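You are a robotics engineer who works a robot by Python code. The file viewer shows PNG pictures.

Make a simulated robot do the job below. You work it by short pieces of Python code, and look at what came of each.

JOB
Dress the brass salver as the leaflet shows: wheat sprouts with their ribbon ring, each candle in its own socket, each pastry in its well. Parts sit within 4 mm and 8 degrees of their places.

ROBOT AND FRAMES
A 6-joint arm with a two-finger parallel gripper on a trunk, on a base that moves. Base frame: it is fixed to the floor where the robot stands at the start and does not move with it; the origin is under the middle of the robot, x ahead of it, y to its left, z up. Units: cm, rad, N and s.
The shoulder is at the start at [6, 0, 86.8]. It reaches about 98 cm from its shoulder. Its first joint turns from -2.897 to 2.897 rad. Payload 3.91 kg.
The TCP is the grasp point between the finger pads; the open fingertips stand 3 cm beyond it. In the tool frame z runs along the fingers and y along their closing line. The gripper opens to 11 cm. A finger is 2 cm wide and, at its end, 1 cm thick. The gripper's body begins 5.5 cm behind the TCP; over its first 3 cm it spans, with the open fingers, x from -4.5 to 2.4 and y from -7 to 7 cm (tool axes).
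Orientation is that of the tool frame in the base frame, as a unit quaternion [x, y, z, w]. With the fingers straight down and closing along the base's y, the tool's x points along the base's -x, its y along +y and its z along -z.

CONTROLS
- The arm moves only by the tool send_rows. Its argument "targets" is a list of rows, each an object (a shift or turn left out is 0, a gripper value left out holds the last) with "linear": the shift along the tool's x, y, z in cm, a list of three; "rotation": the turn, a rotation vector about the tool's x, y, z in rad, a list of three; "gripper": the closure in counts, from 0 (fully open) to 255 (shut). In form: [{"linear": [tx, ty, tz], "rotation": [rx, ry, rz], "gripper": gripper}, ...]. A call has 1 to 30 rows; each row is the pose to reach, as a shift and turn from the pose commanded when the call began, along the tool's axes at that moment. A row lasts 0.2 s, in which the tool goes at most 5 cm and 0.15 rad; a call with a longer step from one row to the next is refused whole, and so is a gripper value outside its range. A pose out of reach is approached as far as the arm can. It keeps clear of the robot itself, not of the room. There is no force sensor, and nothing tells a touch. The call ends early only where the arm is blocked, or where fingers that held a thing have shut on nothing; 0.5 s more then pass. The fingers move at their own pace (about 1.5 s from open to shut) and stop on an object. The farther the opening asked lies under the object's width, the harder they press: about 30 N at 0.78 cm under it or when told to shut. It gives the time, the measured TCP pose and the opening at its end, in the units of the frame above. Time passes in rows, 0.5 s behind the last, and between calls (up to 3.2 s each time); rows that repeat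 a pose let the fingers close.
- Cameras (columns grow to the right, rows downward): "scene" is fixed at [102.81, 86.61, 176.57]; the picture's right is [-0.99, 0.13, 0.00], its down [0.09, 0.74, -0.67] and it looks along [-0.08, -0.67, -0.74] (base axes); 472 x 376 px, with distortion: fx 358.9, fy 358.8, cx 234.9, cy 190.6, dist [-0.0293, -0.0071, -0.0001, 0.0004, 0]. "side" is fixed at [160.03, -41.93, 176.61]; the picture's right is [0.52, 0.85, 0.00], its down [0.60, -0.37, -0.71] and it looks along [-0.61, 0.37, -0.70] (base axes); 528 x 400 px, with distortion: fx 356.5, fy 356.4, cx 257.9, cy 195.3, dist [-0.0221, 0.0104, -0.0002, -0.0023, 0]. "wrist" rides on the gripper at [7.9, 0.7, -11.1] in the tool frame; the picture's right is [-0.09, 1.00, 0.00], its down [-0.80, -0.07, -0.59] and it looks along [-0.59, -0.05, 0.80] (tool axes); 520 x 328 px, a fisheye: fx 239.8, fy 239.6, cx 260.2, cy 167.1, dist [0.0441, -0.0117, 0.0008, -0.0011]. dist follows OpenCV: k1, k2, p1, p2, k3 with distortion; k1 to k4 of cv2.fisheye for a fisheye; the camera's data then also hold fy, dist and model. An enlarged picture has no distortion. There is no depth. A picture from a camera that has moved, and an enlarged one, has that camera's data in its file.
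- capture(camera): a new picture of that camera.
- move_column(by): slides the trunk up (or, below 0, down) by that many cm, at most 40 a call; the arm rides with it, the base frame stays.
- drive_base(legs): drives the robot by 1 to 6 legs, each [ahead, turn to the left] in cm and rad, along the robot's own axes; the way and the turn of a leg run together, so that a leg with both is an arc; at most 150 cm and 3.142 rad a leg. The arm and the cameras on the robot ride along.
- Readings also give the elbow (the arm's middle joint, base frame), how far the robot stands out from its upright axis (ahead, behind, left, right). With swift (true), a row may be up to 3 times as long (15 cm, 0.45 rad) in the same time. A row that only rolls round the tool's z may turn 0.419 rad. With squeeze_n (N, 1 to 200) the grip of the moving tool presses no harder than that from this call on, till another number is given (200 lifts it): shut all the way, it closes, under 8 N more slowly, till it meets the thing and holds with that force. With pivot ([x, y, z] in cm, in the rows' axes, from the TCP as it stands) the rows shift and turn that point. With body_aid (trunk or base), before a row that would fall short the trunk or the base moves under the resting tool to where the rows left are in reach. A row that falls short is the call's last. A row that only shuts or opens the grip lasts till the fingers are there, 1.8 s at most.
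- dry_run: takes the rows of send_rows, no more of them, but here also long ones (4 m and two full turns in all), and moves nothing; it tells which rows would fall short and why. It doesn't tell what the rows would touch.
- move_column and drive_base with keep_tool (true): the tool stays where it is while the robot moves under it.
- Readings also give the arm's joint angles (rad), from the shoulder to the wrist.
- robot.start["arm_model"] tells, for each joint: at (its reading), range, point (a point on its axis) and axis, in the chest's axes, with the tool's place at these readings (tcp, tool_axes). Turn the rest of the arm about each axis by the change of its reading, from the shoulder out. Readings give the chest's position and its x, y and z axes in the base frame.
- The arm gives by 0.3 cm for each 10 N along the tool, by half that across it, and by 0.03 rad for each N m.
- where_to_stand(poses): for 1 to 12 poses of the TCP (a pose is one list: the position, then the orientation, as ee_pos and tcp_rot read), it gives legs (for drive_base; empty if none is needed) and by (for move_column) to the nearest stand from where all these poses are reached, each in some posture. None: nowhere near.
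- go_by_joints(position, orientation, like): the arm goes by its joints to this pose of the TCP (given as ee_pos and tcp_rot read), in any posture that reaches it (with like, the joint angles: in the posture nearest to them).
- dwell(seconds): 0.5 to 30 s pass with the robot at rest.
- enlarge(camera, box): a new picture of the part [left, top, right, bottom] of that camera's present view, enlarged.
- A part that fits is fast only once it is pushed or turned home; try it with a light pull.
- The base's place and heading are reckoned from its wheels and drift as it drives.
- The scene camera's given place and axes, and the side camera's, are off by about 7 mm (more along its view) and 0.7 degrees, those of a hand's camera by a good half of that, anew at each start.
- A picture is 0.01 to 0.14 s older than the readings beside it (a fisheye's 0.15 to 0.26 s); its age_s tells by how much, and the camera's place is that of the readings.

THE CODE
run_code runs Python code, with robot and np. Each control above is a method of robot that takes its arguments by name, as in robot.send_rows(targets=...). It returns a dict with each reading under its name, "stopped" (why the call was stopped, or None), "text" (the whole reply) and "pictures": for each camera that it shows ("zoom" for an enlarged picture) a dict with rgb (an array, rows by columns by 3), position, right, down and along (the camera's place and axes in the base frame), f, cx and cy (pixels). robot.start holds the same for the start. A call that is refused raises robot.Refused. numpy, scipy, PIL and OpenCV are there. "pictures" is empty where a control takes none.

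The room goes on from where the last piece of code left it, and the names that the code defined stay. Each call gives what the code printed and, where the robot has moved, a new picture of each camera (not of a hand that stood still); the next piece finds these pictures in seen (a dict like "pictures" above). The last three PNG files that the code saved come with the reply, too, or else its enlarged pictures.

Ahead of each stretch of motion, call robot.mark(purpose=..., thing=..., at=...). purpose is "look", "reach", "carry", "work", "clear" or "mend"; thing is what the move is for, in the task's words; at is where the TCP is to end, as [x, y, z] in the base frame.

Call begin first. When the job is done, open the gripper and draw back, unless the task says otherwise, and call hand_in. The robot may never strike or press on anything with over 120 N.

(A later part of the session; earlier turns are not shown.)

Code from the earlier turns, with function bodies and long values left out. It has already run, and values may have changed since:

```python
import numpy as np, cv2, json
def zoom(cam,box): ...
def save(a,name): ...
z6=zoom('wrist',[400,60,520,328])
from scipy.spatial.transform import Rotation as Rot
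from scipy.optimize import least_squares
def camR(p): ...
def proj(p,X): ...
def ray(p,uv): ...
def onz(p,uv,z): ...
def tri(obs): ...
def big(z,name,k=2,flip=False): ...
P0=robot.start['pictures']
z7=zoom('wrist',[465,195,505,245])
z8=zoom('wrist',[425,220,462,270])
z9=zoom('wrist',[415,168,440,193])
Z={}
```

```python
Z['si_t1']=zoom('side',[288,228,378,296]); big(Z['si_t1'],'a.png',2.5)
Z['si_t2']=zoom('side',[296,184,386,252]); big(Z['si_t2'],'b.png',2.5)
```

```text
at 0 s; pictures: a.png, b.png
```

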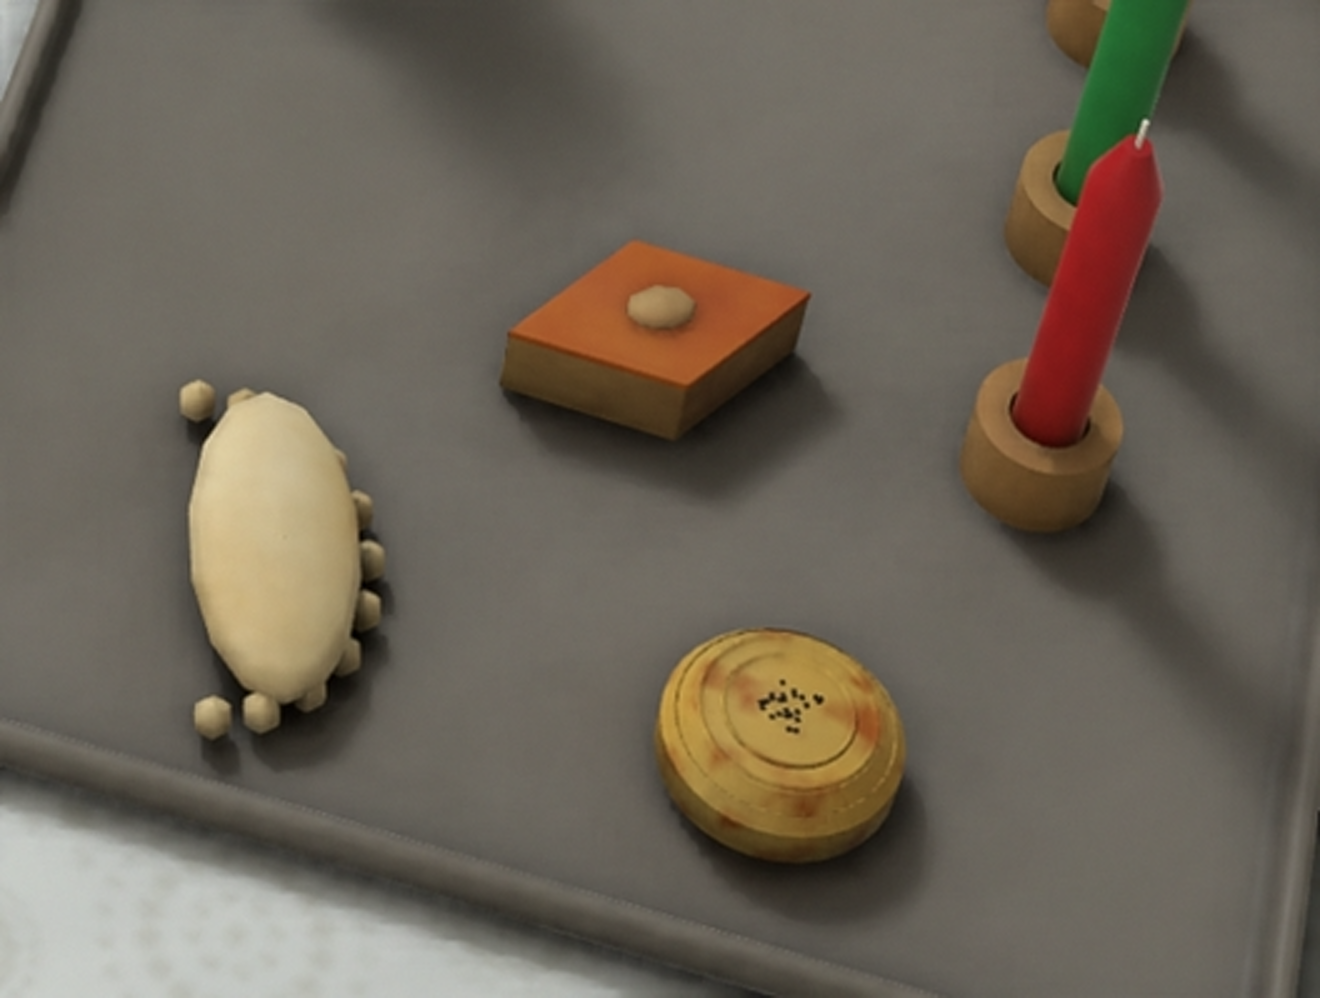

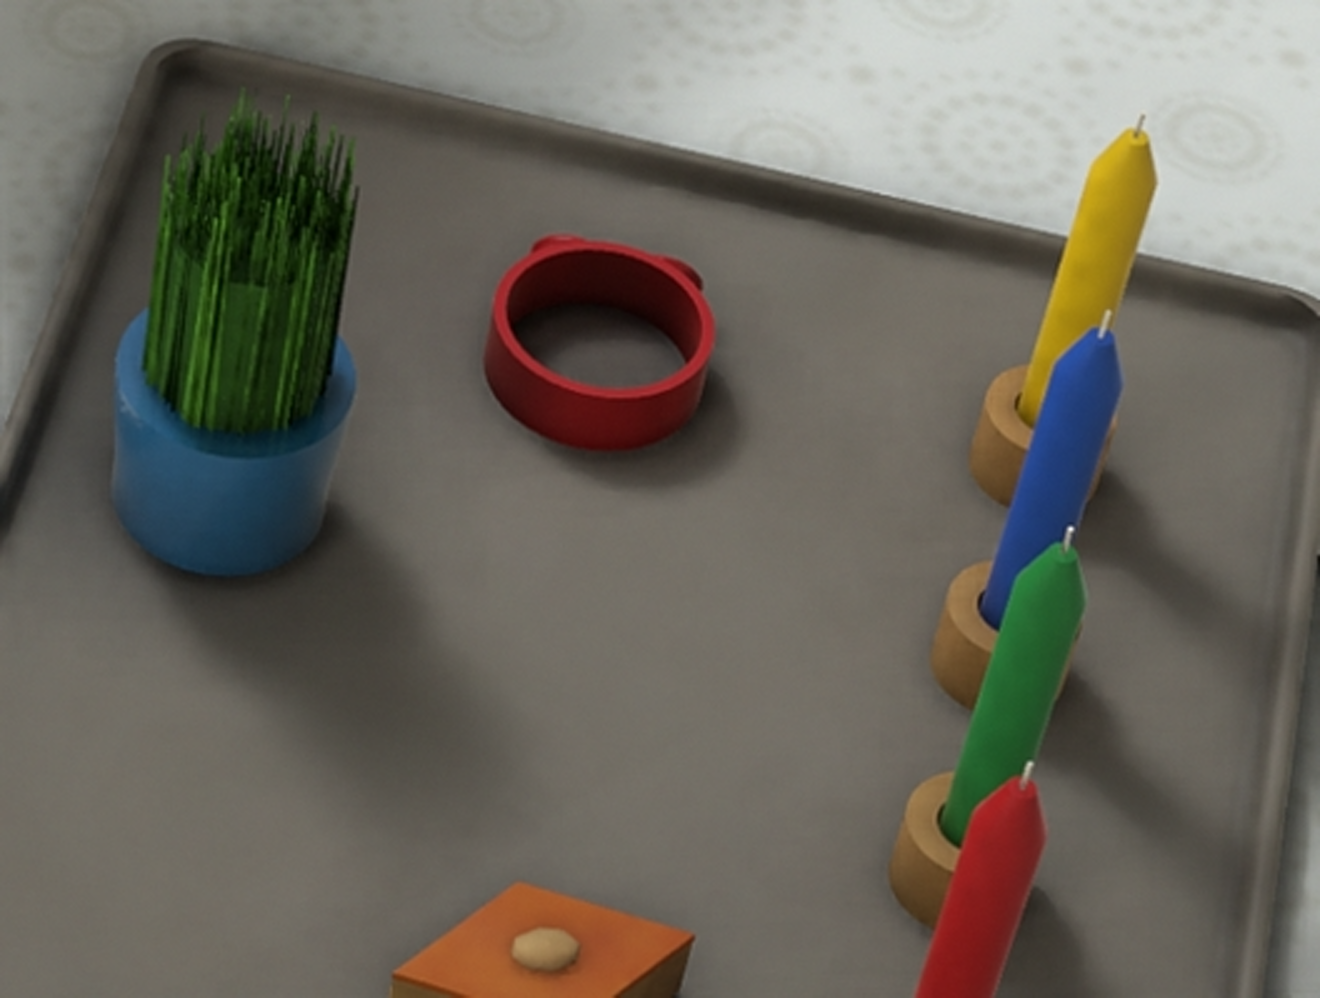

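```python
Z['sc_g0']=zoom('scene',[355,85,435,149]); big(Z['sc_g0'],'a.png',2.5)
Z['si_g0']=zoom('side',[130,80,220,148]); big(Z['si_g0'],'b.png',2.5)
Z['si_leaf']=zoom('side',[230,80,375,195]); big(Z['si_leaf'],'c.png',2.5)
for k in ['sc_g0','si_g0']:
    print(k,(proj(Z[k],[[38.66,-6.41+5.5,99.47],[38.66,-6.41-5.5,99.47]])+.5)*2.5-.5)
```

```text
sc_g0 [[517.777 746.314]
 [333.746 466.003]]
si_g0 [[835.514 516.503]
 [454.126 632.448]]
at 0 s; pictures: a.png, b.png, c.png
```

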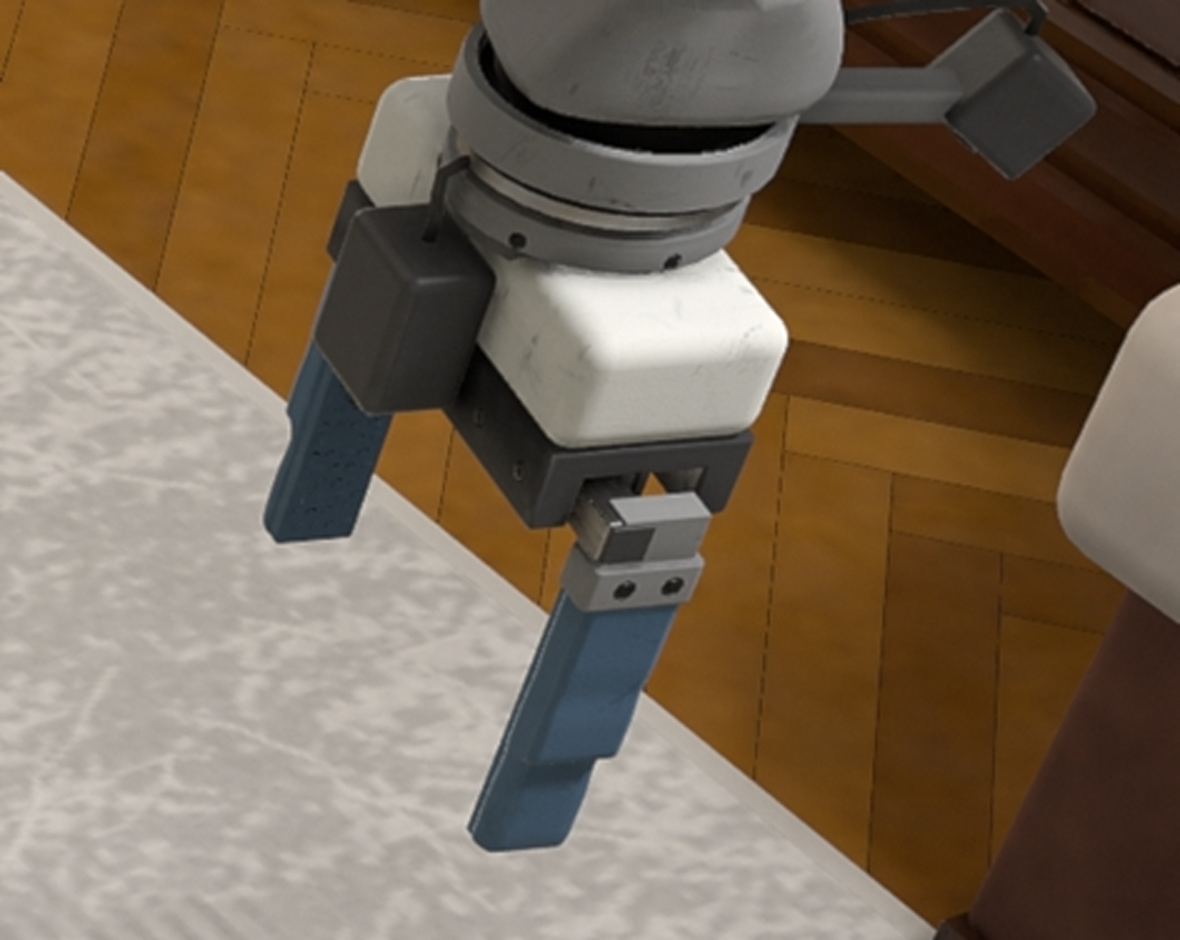

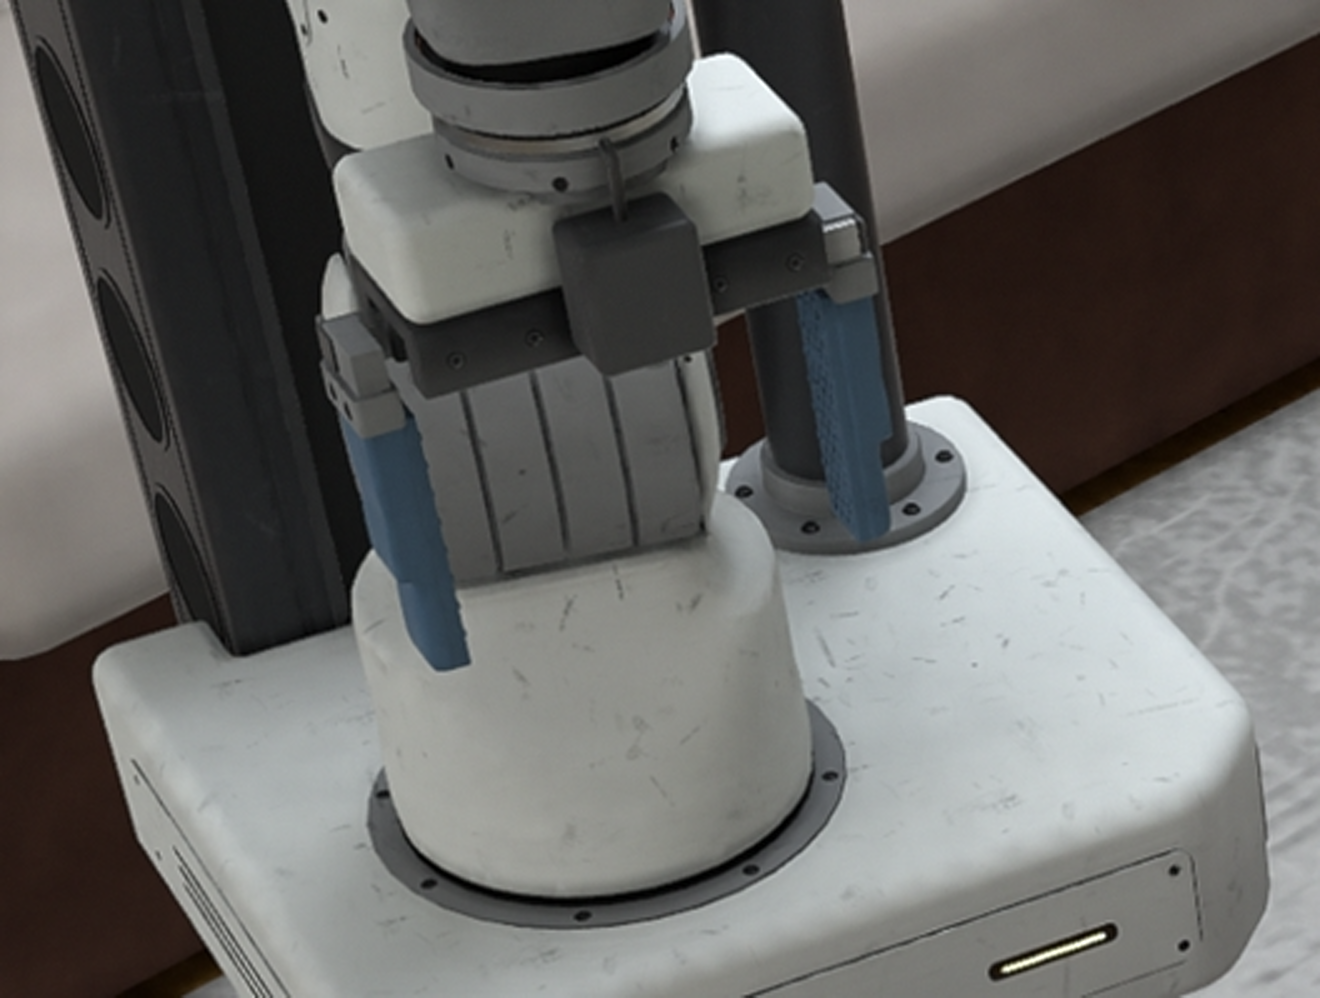

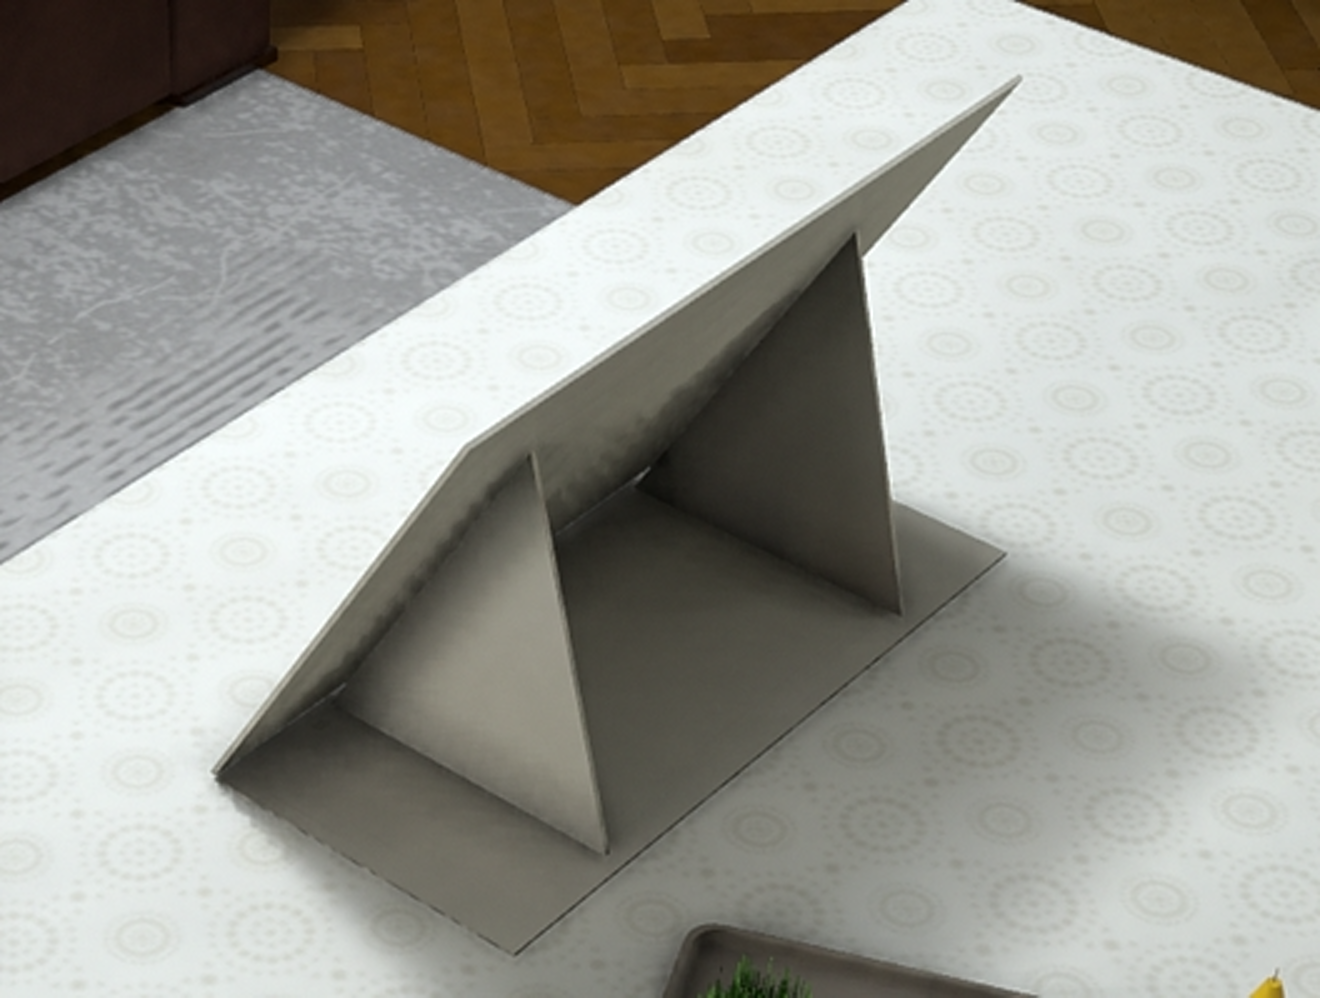

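```python
Z['sc_leaf']=zoom('scene',[275,178,440,376]); big(Z['sc_leaf'],'a.png',2.5)
Z['sc_tc']=zoom('scene',[232,58,310,120]); big(Z['sc_tc'],'b.png',2.5)
Z['si_tc']=zoom('side',[0,250,90,318]); big(Z['si_tc'],'c.png',2.5)
```

```text
at 0 s; pictures: a.png, b.png, c.png
```

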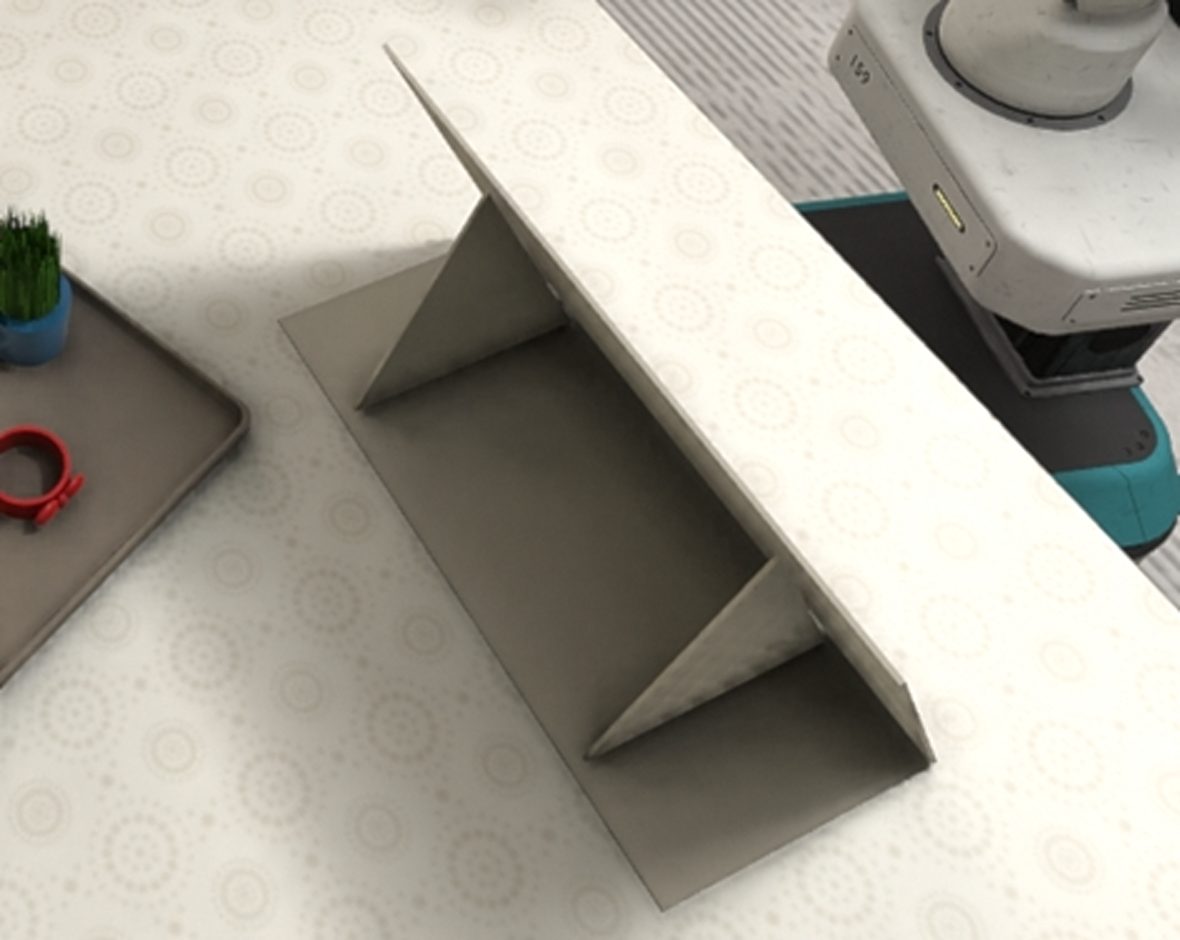

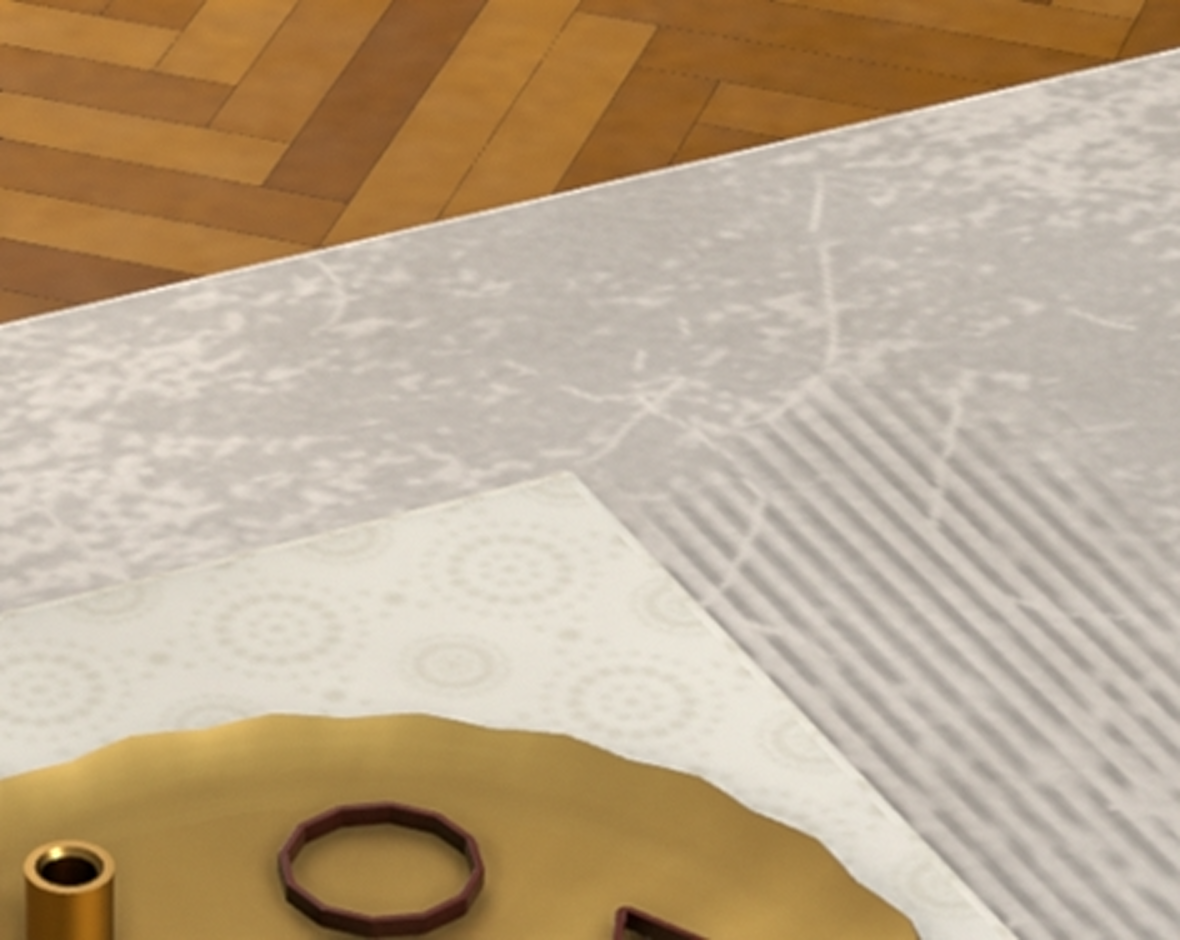

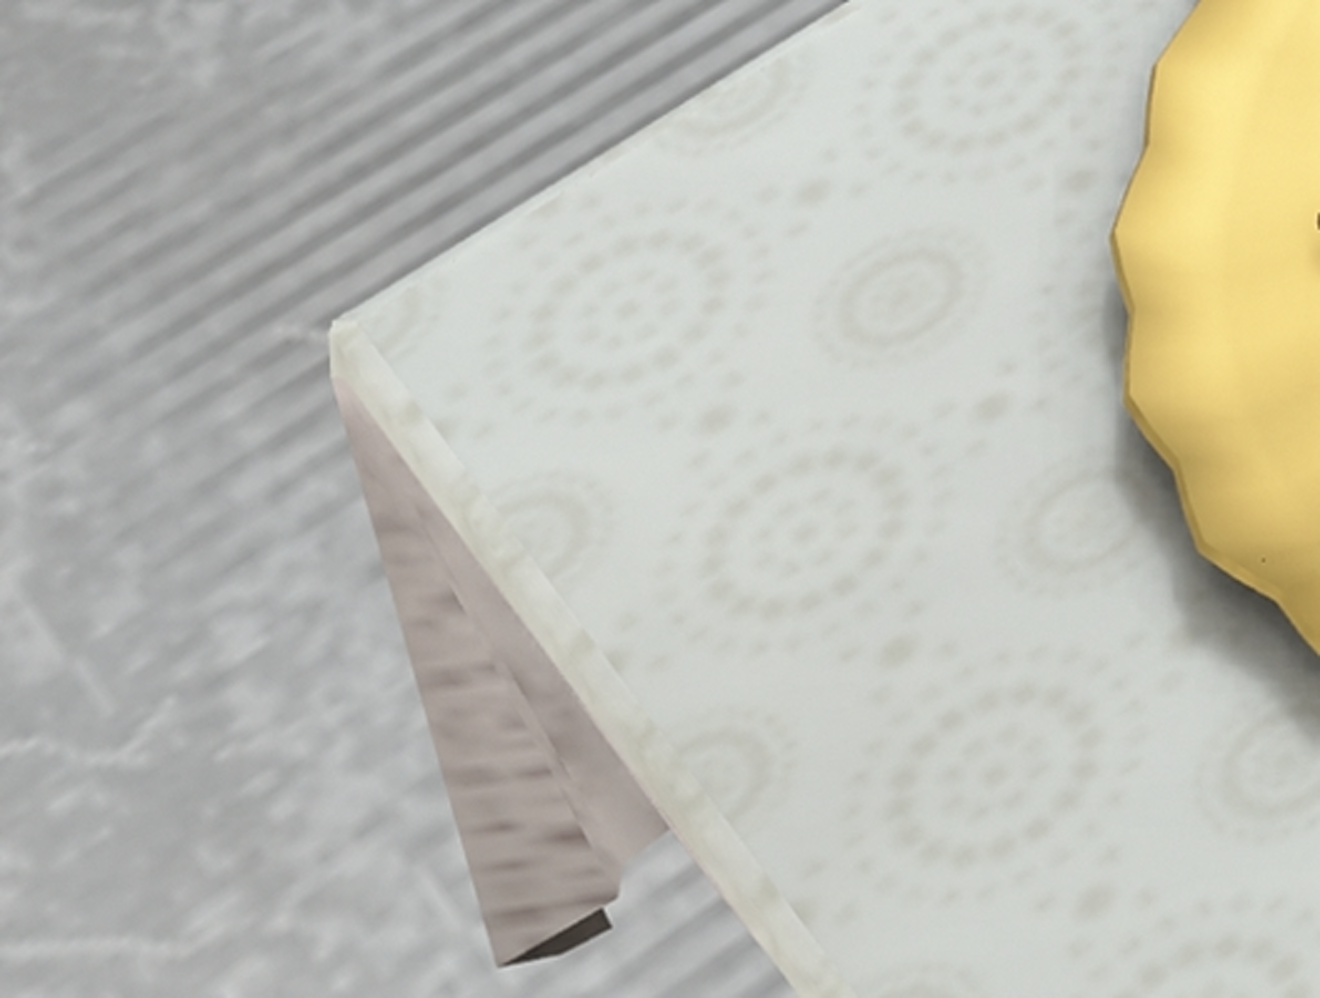

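```python
def U(uv,k=2.5): return (np.array(uv,float)+.5)/k-.5
pairs={
'sG':('sc_sal',(321,273),'si_sal',(405,790)),'sY':('sc_sal',(238,409),'si_sal',(741,768)),
'sR':('sc_sal',(333,552),'si_sal',(1014,570)),'sB':('sc_sal',(568,622),'si_sal',(1081,319)),
'cen':('sc_sal',(581,441),'si_sal',(663,465)),'wR':('sc_sal',(592,271),'si_sal',(263,585)),
'wd1':('sc_sal',(805,314),'si_sal',(330,352)),'wd2':('sc_sal',(926,364),'si_sal',(417,217)),
'wd3':('sc_sal',(917,452),'si_sal',(598,183)),'wd4':('sc_sal',(792,399),'si_sal',(514,317)),
'wD1':('sc_sal',(826,485),'si_sal',(681,243)),'wD2':('sc_sal',(954,650),'si_sal',(955,63)),
'cR':('sc_t3',(234,30),'si_t2',(1030,764)),'cG':('sc_t3',(424,203),'si_t2',(1071,528)),
'cB':('sc_t3',(629,389),'si_t2',(1108,313)),'cY':('sc_t3',(847,588),'si_t2',(1142,117)),
'd1':('sc_t1',(803,464),'si_t1',(508,334)),'d2':('sc_t1',(655,574),'si_t1',(686,386)),
'd3':('sc_t1',(684,730),'si_t1',(811,294)),'d4':('sc_t1',(835,617),'si_t1',(635,240)),'d3b':('sc_t1',(694,780),'si_t1',(796,352)),
'sh1':('sc_t1',(623,134),'si_t1',(212,717)),'sh2':('sc_t1',(929,262),'si_t1',(197,400)),
'ring':('sc_t2',(565,722),'si_t2',(603,319)),'pot':('sc_t2',(569,268),'si_t2',(236,373)),'rnd':('sc_t1',(296,470),'si_t1',(790,711)),
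'L1':('sc_leaf',(387,46),'si_leaf',(470,446)),'L2':('sc_leaf',(904,683),'si_leaf',(1019,77)),
'Lb1':('sc_leaf',(278,322),'si_leaf',(515,953)),'Lb2':('sc_leaf',(663,909),'si_leaf',(1006,553)),
'Lb3':('sc_leaf',(359,409),'si_leaf',(606,852)),'Lb4':('sc_leaf',(587,758),'si_leaf',(900,613)),
't1':('sc_tc',(510,568),'si_tc',(630,310)),'t2':('sc_tc',(452,665),'si_tc',(897,298)),'t3':('sc_tc',(280,628),'si_tc',(805,532)),'t4':('sc_tc',(630,700),'si_tc',(990,85)),
'scr1':('sc_g0',(518,469),'si_g0',(795,262)),'scr2':('sc_g0',(478,416),'si_g0',(720,285)),
}
def corr(p,d):
    q=dict(p); Rc=Rot.from_rotvec(d[3:6]).as_matrix()
    q['position']=np.array(p['position'])+d[:3]
    for k in ('right','down','along'): q[k]=Rc@np.array(p[k])
    return q
T0=np.array([38.66,-6.41,102.47])
known=[('sc_g0',(277,542),T0+[1,-5.5,-3]),('sc_g0',(352,537),T0+[-1,-5.5,-3]),('sc_g0',(469,831),T0+[1,5.5,-3]),('si_g0',(862,541),T0+[1,5.5,-3]),('si_g0',(470,663),T0+[1,-5.5,-3])]
groups=[['sG','sY','sR','sB'],['wR','wd1','wd2','wd3','wd4','wD1','wD2'],['cR','cG','cB','cY'],['d1','d2','d3','d4'],['Lb1','Lb2'],['t1','t2','t3','t4'],['L1','L2']]
names=list(pairs)
X0=np.array([tri([(Z[a],U(u)),(Z[b],U(v))])[0] for a,u,b,v in pairs.values()])
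def res(x):
    dc={'sc':x[:6],'si':x[6:12]}; X=dict(zip(names,x[12:].reshape(-1,3))); r=[]
    C={k:corr(Z[k],dc[k[:2]]) for k in Z}
    for n,(a,u,b,v) in pairs.items():
        r+=list((proj(C[a],X[n])[0]-U(u))/.7)+list((proj(C[b],X[n])[0]-U(v))/.7)
    for a,u,P in known: r+=list((proj(C[a],P)[0]-U(u))/1.5)
    for g in groups:
        zz=np.array([X[n][2] for n in g]); r+=list((zz-zz.mean())/.03)
    r.append((X['Lb1'][2]-X['t1'][2]-.15)/.1)
    for d in dc.values(): r+=list(d[:3]/.7)+list(d[3:]/.01)
    return np.array(r)
sol=least_squares(res,np.r_[np.zeros(12),X0.ravel()])
print(sol.cost,sol.x[:12])
DC={'sc':sol.x[:6],'si':sol.x[6:12]}
W=dict(zip(names,sol.x[12:].reshape(-1,3)))
for i,n in enumerate(names): print(n,W[n],sol.fun[4*i:4*i+4].round(1))
print(sol.fun[4*len(names):4*len(names)+10])
zt=W['t1'][2]
print('edge',onz(corr(Z['sc_tc'],DC['sc']),[U((570,472))],zt),onz(corr(Z['sc_leaf'],DC['sc']),[U((597,0)),U((1179,610))],zt),onz(corr(Z['si_leaf'],DC['si']),[U((0,562)),U((905,0)),U((215,778))],zt))
```

```text
17.463004568051705 [-0.296 -1.022 -0.454 -0.015 -0.002 -0.007  0.143  0.187 -0.068 -0.004  0.004 -0.   ]
sG [ 84.157 -49.145  80.748] [-0.2  0.  -0.1 -0.2]
sY [ 87.97  -41.782  80.753] [-0.2  0.5 -0.3 -0.1]
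sR [ 85.867 -33.807  80.75 ] [-0.3  0.4 -0.3 -0.2]
sB [ 78.932 -29.289  80.747] [-0.3  0.1 -0.1 -0.3]
cen [ 76.445 -40.546  79.221] [ 0.3 -0.3  0.2  0.2]
wR [ 74.237 -50.814  78.711] [ 0.1  0.1 -0.   0.1]
wd1 [ 67.302 -47.261  78.711] [0.2 0.1 0.  0.2]
wd2 [ 63.732 -43.863  78.712] [ 0.5 -0.3  0.3  0.6]
wd3 [ 65.166 -39.064  78.704] [ 0.  -0.3  0.2 -0. ]
wd4 [ 68.758 -42.534  78.706] [-0.  -0.2  0.1 -0.1]
wD1 [ 68.6   -37.713  78.703] [-0.2 -0.3  0.1 -0.2]
wD2 [ 66.246 -28.695  78.71 ] [ 0.7 -0.7  0.6  0.8]
cR [118.097  22.856  90.717] [ 0.3 -0.3  0.3  0.1]
cG [113.687  28.306  90.733] [0.6 0.1 0.2 0.7]
cB [109.266  33.749  90.725] [0.2 0.1 0.1 0.3]
cY [104.878  39.168  90.704] [-0.4 -0.3  0.1 -0.7]
d1 [109.833  13.994  80.186] [-0.1 -0.1  0.  -0.2]
d2 [113.121  16.505  80.188] [ 0.2 -0.3  0.4  0.1]
d3 [112.612  20.636  80.191] [-0.3  0.2 -0.4 -0.2]
d4 [109.294  18.19   80.199] [ 0.1  0.2 -0.1  0.3]
d3b [112.664  20.548  78.119] [-0.8  0.5 -0.9 -0.5]
sh1 [113.795   2.756  78.792] [-0.2  0.1 -0.1 -0.1]
sh2 [106.81    7.549  78.759] [ 0.2 -0.2  0.2  0.2]
ring [96.27  31.914 80.1  ] [ 0.4 -0.2  0.4  0.3]
pot [94.72  20.852 82.861] [ 0.2 -0.1  0.2  0.1]
rnd [120.927  12.73   80.29 ] [-0.1  0.  -0.1 -0. ]
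L1 [ 73.145  20.788 104.195] [-0.3  0.3 -0.2 -0.3]
L2 [ 61.296  61.004 104.197] [ 0.1 -0.   0.   0.2]
Lb1 [77.165 21.897 77.994] [ 0.5 -0.7  0.4  0.2]
Lb2 [65.325 62.111 78.002] [-0.2  0.5 -0.5  0.2]
Lb3 [73.58  29.622 78.031] [-0.7  0.6 -0.5 -0.4]
Lb4 [66.552 53.788 78.126] [ 0. -0.  0.  0.]
t1 [ 66.861 -67.761  77.819] [-0.   0.6 -0.2 -0. ]
t2 [ 69.739 -62.557  77.81 ] [ 0.7 -1.   0.5  0.6]
t3 [ 74.981 -65.381  77.808] [-0.1 -0.1  0.  -0.1]
t4 [ 64.564 -59.642  77.805] [-1.   0.8 -0.5 -1. ]
scr1 [ 41.086  -1.827 108.918] [-0.1  0.2 -0.1 -0.2]
scr2 [ 41.073  -3.912 108.874] [-0.1  0.2 -0.1 -0.2]
[ 0.267  0.828  0.887  0.386 -1.034 -1.385 -1.346  0.569  1.382 -0.346]
edge [[ 63.706 -73.352  77.819]] [[43.601 -5.763 77.819]
 [27.298 49.952 77.819]] [[37.147 15.94  77.819]
 [12.732 99.202 77.819]
 [58.731 16.564 77.819]]
at 0 s; pictures: none, as the robot has not moved
```

```python
def tool_R(yaw,tilt=0.,tdir=None):
    # yaw: turn of the fingers-down frame about z; tilt: lean of the fingers toward azimuth tdir
    R=Rot.from_euler('z',yaw)*Rot.from_quat([0,1,0,0])
    if tdir is None: tdir=yaw
    ax=np.array([np.sin(tdir),-np.cos(tdir),0])
    return Rot.from_rotvec(ax*tilt)*R
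print(tool_R(0,.5).as_matrix())
def pose(p,R): return [float(a) for a in list(p)+list(R.as_quat())]
for t in (0,.3,.5,.7,.9):
    for nm,ps in (('pot',[[94.7,20.85,84]]),('far',[[120.9,12.7,81],[118.1,22.9,88],[104.9,39.2,88]]),('all',[[120.9,12.7,81],[118.1,22.9,88],[104.9,39.2,88],[74,-51,82]])):
        r=robot.where_to_stand(poses=[pose(p,tool_R(.35,t)) for p in ps]); print(t,nm,r['text'].replace('\n',' | '))
big(zoom('scene',[380,130,472,310]),'a.png',2.5)
big(zoom('side',[100,0,240,210]),'b.png',2.5)
big(zoom('wrist',[120,0,400,60]),'c.png',2,True)
```

```text
[[-0.878  0.     0.479]
 [ 0.     1.     0.   ]
 [-0.479  0.    -0.878]]
0 pot legs: [[0.0, 0.244], [30.92, 0.0], [0.0, -0.244]] | by: 20.0
0 far legs: [[0.0, 0.166], [45.62, 0.0], [0.0, 0.096]] | by: 30.0
0 all legs: [[0.0, 0.166], [45.62, 0.0], [0.0, 0.096]] | by: 30.0
0.3 pot legs: [[0.0, 0.321], [23.72, 0.0], [0.0, -0.321]] | by: 20.0
0.3 far legs: [[0.0, 0.166], [45.62, 0.0], [0.0, 0.096]] | by: 30.0
0.3 all legs: [[45.0, 0.0]] | by: 30.0
0.5 pot legs: [[22.5, 0.0]] | by: 20.0
0.5 far legs: [[45.0, 0.0]] | by: 30.0
0.5 all legs: [[45.0, 0.0]] | by: 30.0
0.7 pot legs: [[0.0, 0.464], [16.77, 0.0], [0.0, -0.464]] | by: 20.0
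0.7 far legs: [[0.0, -0.166], [45.62, 0.0], [0.0, 0.166]] | by: 20.0
0.7 all legs: [[0.0, -0.166], [45.62, 0.0], [0.0, 0.166]] | by: 20.0
0.9 pot legs: [[15.0, 0.0]] | by: 10.0
0.9 far legs: [[0.0, -0.166], [45.62, 0.0], [0.0, 0.166]] | by: 20.0
0.9 all legs: [[0.0, -0.166], [45.62, 0.0], [0.0, 0.166]] | by: 20.0
at 0 s; pictures: scene, wrist, side, a.png, b.png, c.png
```

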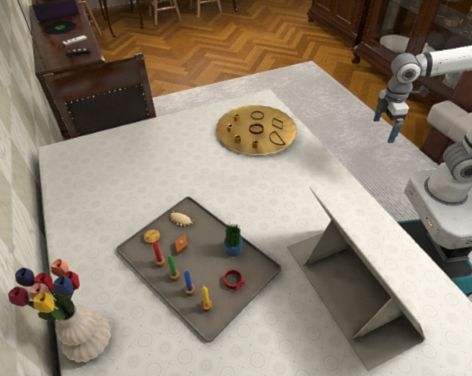

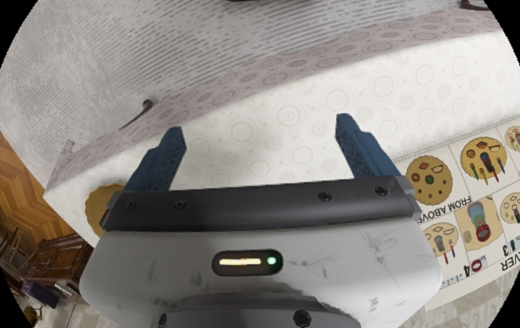

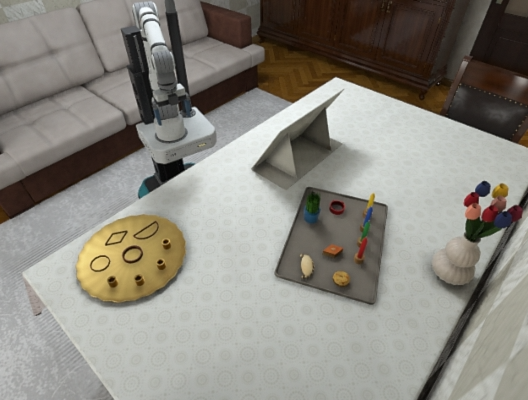

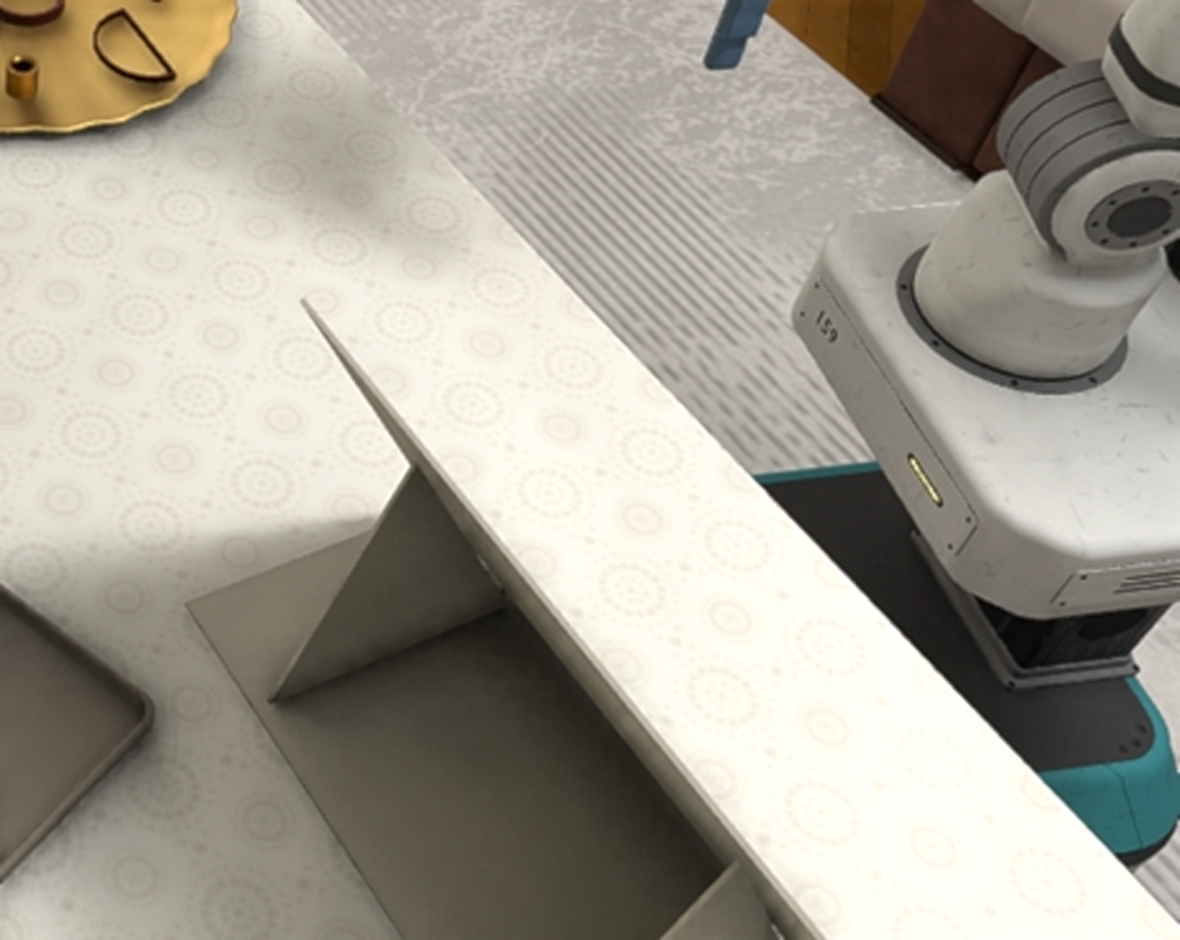

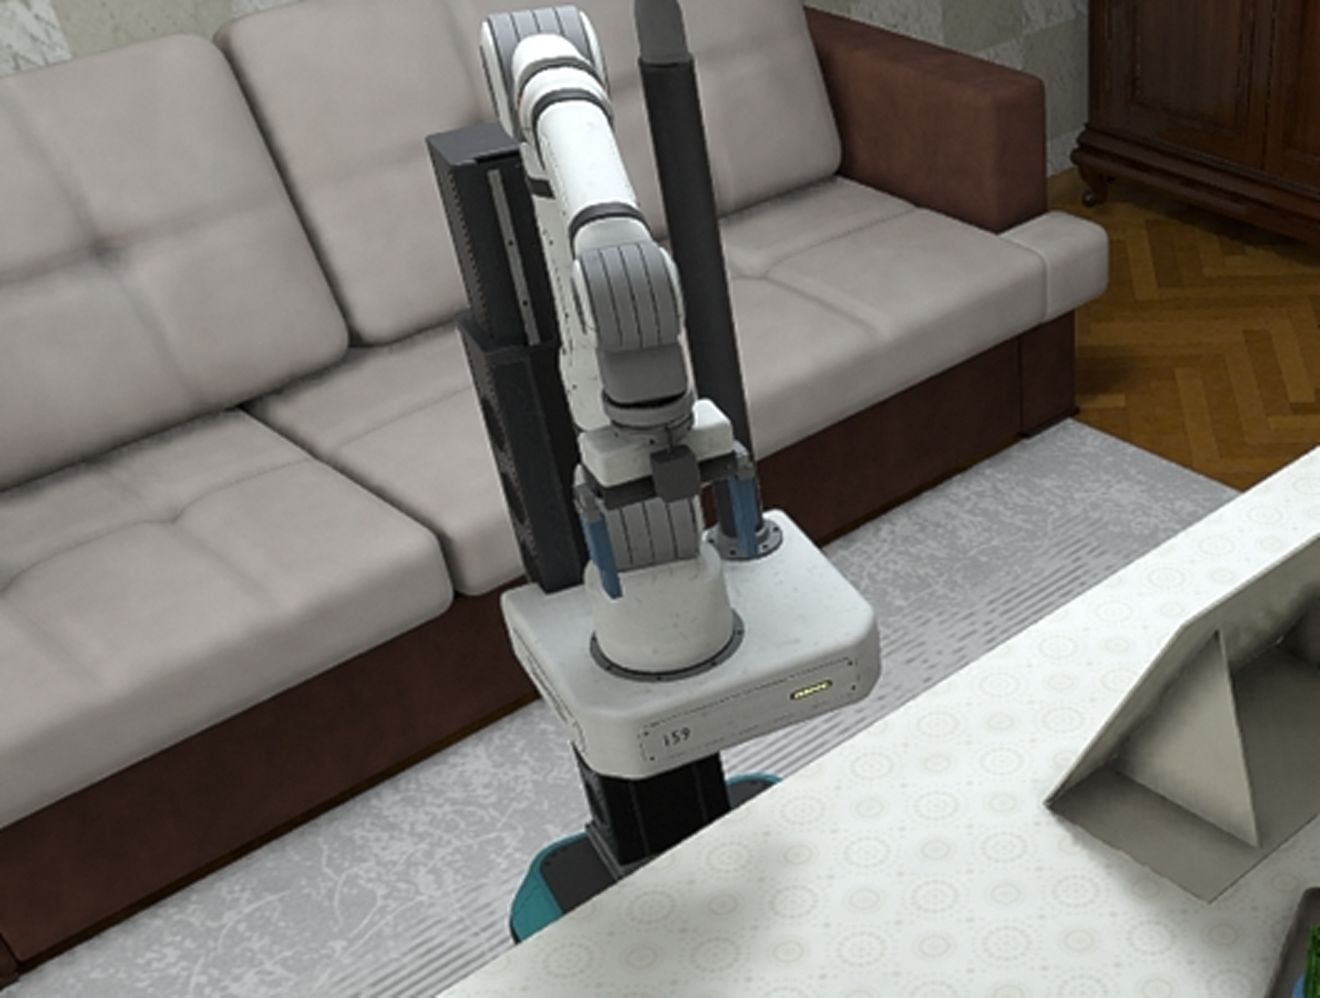

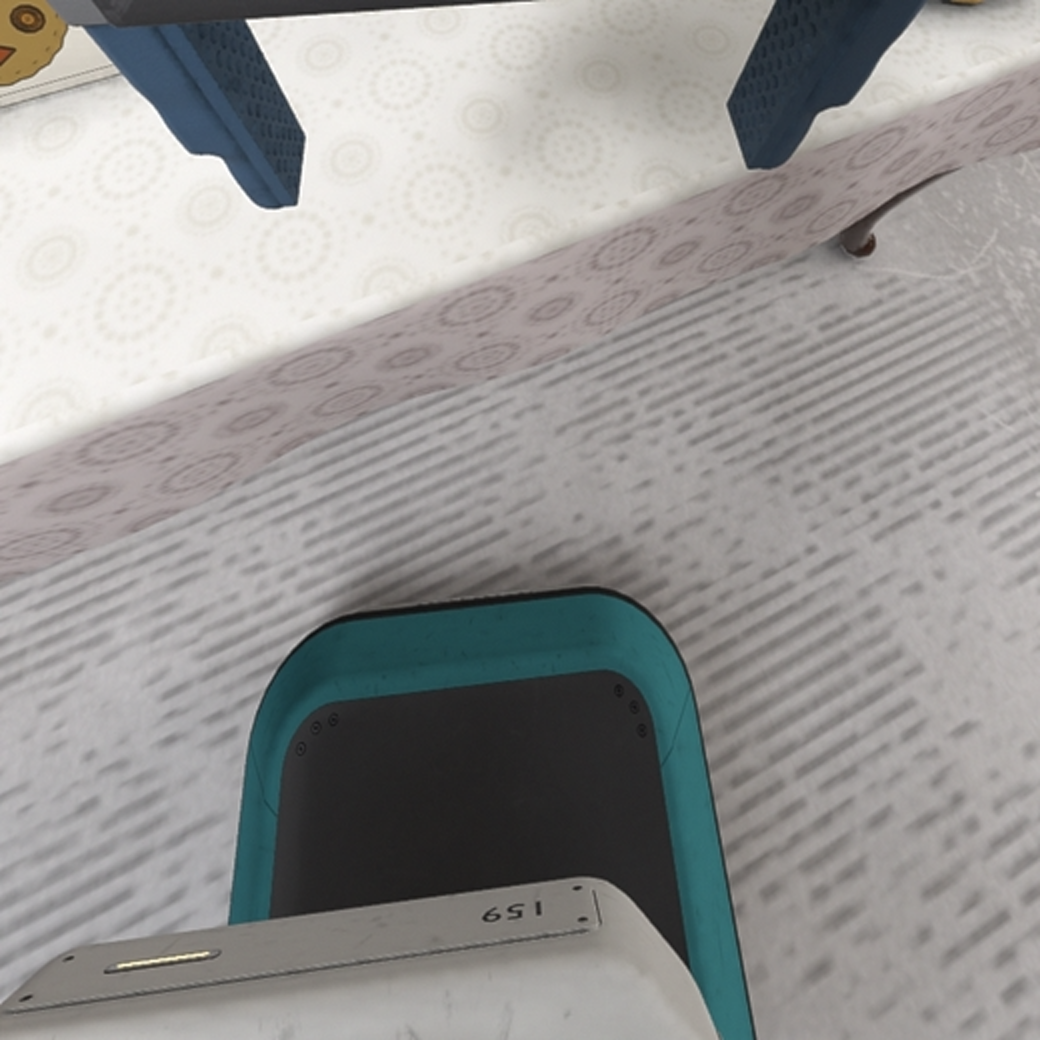

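```python
za=corr(zoom('scene',[380,130,472,310]),DC['sc']); zb=corr(zoom('side',[100,0,240,210]),DC['si']); zc=zoom('wrist',[120,0,400,60])
print('led',tri([(za,U((926,480))),(zb,U((810,690)))]))
print('screw low L',tri([(za,U((951,546))),(zb,U((856,688)))]))
print('screw low R',tri([(za,U((802,314))),(zb,U((651,760)))]))
print('col foot R front',tri([(za,U((913,535))),(zb,U((618,882)))]))
for zz in (20,22,24,26,28):
    print(zz,onz(za,[U((913,535)),U((1008,690)),U((1138,675))],zz))
def onx(p,uv,x):
    d=ray(p,uv); o=np.array(p['position']); return o+d*((x-o[0])/d[:,0])[:,None]
print('platform bottom',onx(zb,[U((760,738)),U((660,773)),U((860,700))],16))
print('platform top',onz(zb,[U((502,598)),U((780,512)),U((872,605)),U((600,700))],70.5))
# cloth lower edge and table legs
def F(uv): return 519-U(uv,2)
nrm=np.array([.959,.283,0])
for uv in [(400,405),(700,292),(100,535),(400,298)]:
    d=ray(zc,F(uv))[0]; o=zc['position']; print('cloth',o+d*((40.3-o@nrm)/(d@nrm)))
print('legs',onz(zc,F((860,250)),0),onz(z6,F((185,792)),0))
print('base',onz(zc,[F((480,598)),F((240,800)),F((720,800))],8))
big(za,'a.png',1)
```

```text
led (array([16.994, 11.299, 66.9  ]), array([0.033, 0.033]))
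screw low L (array([17.333, 16.462, 65.518]), array([0.107, 0.107]))
screw low R (array([17.113, -7.443, 65.185]), array([0.01, 0.01]))
col foot R front (array([-8.886, -8.976, 27.909]), array([0.095, 0.095]))
20 [[-14.713 -13.948  20.   ]
 [-14.626   4.758  20.   ]
 [-28.086   4.885  20.   ]]
22 [[-13.211 -12.673  22.   ]
 [-13.125   5.794  22.   ]
 [-26.413   5.919  22.   ]]
24 [[-11.709 -11.398  24.   ]
 [-11.625   6.829  24.   ]
 [-24.74    6.953  24.   ]]
26 [[-10.208 -10.123  26.   ]
 [-10.124   7.865  26.   ]
 [-23.067   7.987  26.   ]]
28 [[ -8.706  -8.848  28.   ]
 [ -8.623   8.9    28.   ]
 [-21.393   9.021  28.   ]]
platform bottom [[16.     5.103 62.231]
 [16.    -6.551 62.287]
 [16.    17.375 62.574]]
platform top [[-12.77  -12.621  70.5  ]
 [-13.191  21.875  70.5  ]
 [ 10.741  22.31   70.5  ]
 [ 11.557  -9.923  70.5  ]]
cloth [40.96   3.601 49.233]
cloth [ 49.918 -26.755  42.305]
cloth [33.962 27.318 48.425]
cloth [42.069 -0.155 75.797]
legs [[ 65.866 -68.87    0.   ]] [[ 16.219 102.103   0.   ]]
base [[ 25.346  -0.585   8.   ]
 [ 10.831  26.176   8.   ]
 [  6.19  -25.478   8.   ]]
at 0 s; pictures: a.png
```

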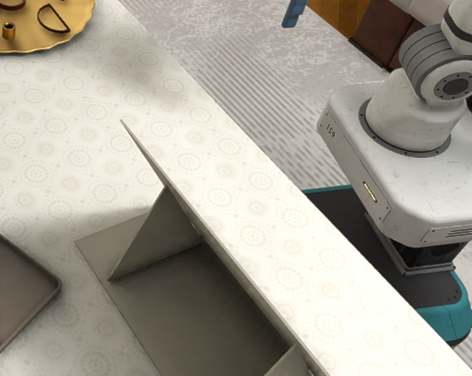

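```python
AM=robot.start['arm_model']; q0=np.array(AM['at']); rng=np.array(AM['range'])
def fk(q):
    R=np.eye(3); t=np.zeros(3); pts=[]
    for i in range(7):
        p=np.array(AM['point'][i]); pts.append(R@p+t)
        Ri=Rot.from_rotvec(np.array(AM['axis'][i])*(q[i]-q0[i])).as_matrix()
        t=t+R@(p-Ri@p); R=R@Ri
    return R@np.array(AM['tcp'])+t,R@np.array(AM['tool_axes']).T,np.array(pts)
def ik(p,R,chest,hd,qi=q0):
    Rh=Rot.from_euler('z',hd).as_matrix(); pc=Rh.T@(np.array(p)-chest); Rc=Rh.T@R.as_matrix()
    def f(q):
        a,b,_=fk(q); return np.r_[a-pc,30*Rot.from_matrix(b@Rc.T).as_rotvec(),q[2]]
    s=least_squares(f,qi); return s.x,s.cost,fk(s.x)[2]@Rh.T+chest
ch=np.array([44.6,-.2,87.5+26]); 
for n,p,y in [('pot',[94.7,20.9,85],.3),('ring',[96.3,31.9,81.6],-.9),('rnd',[120.9,12.7,81.5],.2),('cR',[118.1,22.9,100],.6),('cY',[104.9,39.2,89],.6),('D',[69,-33,82],.26),('dia',[66,-43,82],.26),('sG',[84,-49,89],.26)]:
    q,c,pts=ik(p,tool_R(y),ch,.287); print(n,q,round(c,3),pts[3])
# leaflet homography
src=np.array([(75,484),(185,288),(452,226),(724,327),(833,588),(633,800)],float)
dst=np.array([W['sB'][:2],W['sR'][:2],W['sY'][:2],W['sG'][:2],W['wR'][:2],(W['wd1']+W['wd2']+W['wd3']+W['wd4'])[:2]/4])
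H,_=cv2.findHomography(src,dst)
def hh(p): return cv2.perspectiveTransform(np.array(p,float).reshape(-1,1,2),H)[:,0]
print(hh(src)-dst)
c=hh([(485,538)])[0]; k=hh([(527,619)])[0]; e=hh([(457,631),(594,598)])
print(c,W['cen'],np.degrees(np.arctan2(*(k-c)[::-1])),np.degrees(np.arctan2(*(e[0]-e[1])[::-1])),np.linalg.norm(k-c))
print('beads',hh([(158,810),(418,743)]),'body',hh([(265,738)]))
```

```text
pot [-0.125  0.785  0.     1.97  -0.     0.387  0.112] 0.0 [ 78.704  13.897 138.338]
ring [-0.297  0.944 -0.     1.716 -0.     0.482  1.485] 0.0 [ 79.209  20.586 133.135]
rnd [ 0.13   1.274  0.     0.929 -0.     0.938 -0.042] 0.0 [ 89.215   7.665 120.815]
cR [-0.019  0.991  0.     0.982 -0.     1.169 -0.294] 0.0 [ 84.221  12.193 131.492]
cY [-0.318  1.009  0.     1.275  0.     0.857  0.005] 0.0 [ 79.847  21.879 130.845]
D [ 1.362  0.774 -0.     2.237 -0.     0.13  -1.335] 0.0 [ 64.922 -25.464 138.692]
dia [ 1.52   0.84  -0.     1.992  0.     0.309 -1.493] 0.0 [ 61.066 -28.981 136.594]
sG [ 1.27   0.892  0.     1.532  0.     0.717 -1.243] 0.0 [ 68.926 -26.383 134.888]
[[ 0.01   0.008]
 [-0.012  0.003]
 [-0.011 -0.015]
 [ 0.029  0.004]
 [-0.021  0.012]
 [ 0.005 -0.012]]
[ 76.545 -40.599] [ 76.445 -40.546  79.221] -167.79987475781806 103.94116211965719 3.1813765234150306
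beads [[ 66.746 -29.067]
 [ 68.856 -37.137]] body [[ 69.302 -32.704]]
at 0 s; pictures: none, as the robot has not moved
```

```python
robot.mark(purpose='reach',thing='wheat sprouts',at=[94.7,20.9,85.0])
r=robot.move_column(by=23); print(r['text'])
r=robot.drive_base(legs=[[33,0],[11,0.287]]); print(r['text'])
last=r
```

```text
time: 3.2
ee_pos: [38.53, -6.47, 125.44]
tcp_rot: [0.0, 1.0, 0.0, 0.0]
opening: 11.0
joint angles: [0.194, -0.187, 0.0, 1.983, 0.0, 1.346, -0.194]
elbow: [2.38, 0.64, 149.54]
trunk travel left (down, up): [-52.3, 8.7]
robot x, y, heading: [0.25, -0.15, -0.003]
stands out: [43.1, 26.0, 26.3, 26.3]
chest position: [-0.04, 0.02, 110.34]
chest axes: [[1.0, 0.0, 0.0], [0.0, 1.0, -0.0001], [0.0, 0.0001, 1.0]]
time: 7.4
ee_pos: [82.07, 4.73, 125.38]
tcp_rot: [-0.135, 0.991, 0.0, 0.001]
opening: 11.0
joint angles: [0.194, -0.187, 0.0, 1.981, 0.0, 1.347, -0.194]
elbow: [45.49, 1.94, 149.59]
trunk travel left (down, up): [-52.2, 8.8]
robot x, y, heading: [43.23, 0.5, 0.271]
stands out: [43.1, 26.0, 26.3, 26.3]
chest position: [43.16, 0.65, 110.5]
chest axes: [[0.9638, 0.2665, 0.0003], [-0.2665, 0.9638, -0.0001], [-0.0003, 0.0, 1.0]]
at 7 s; pictures: scene, wrist, side
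```

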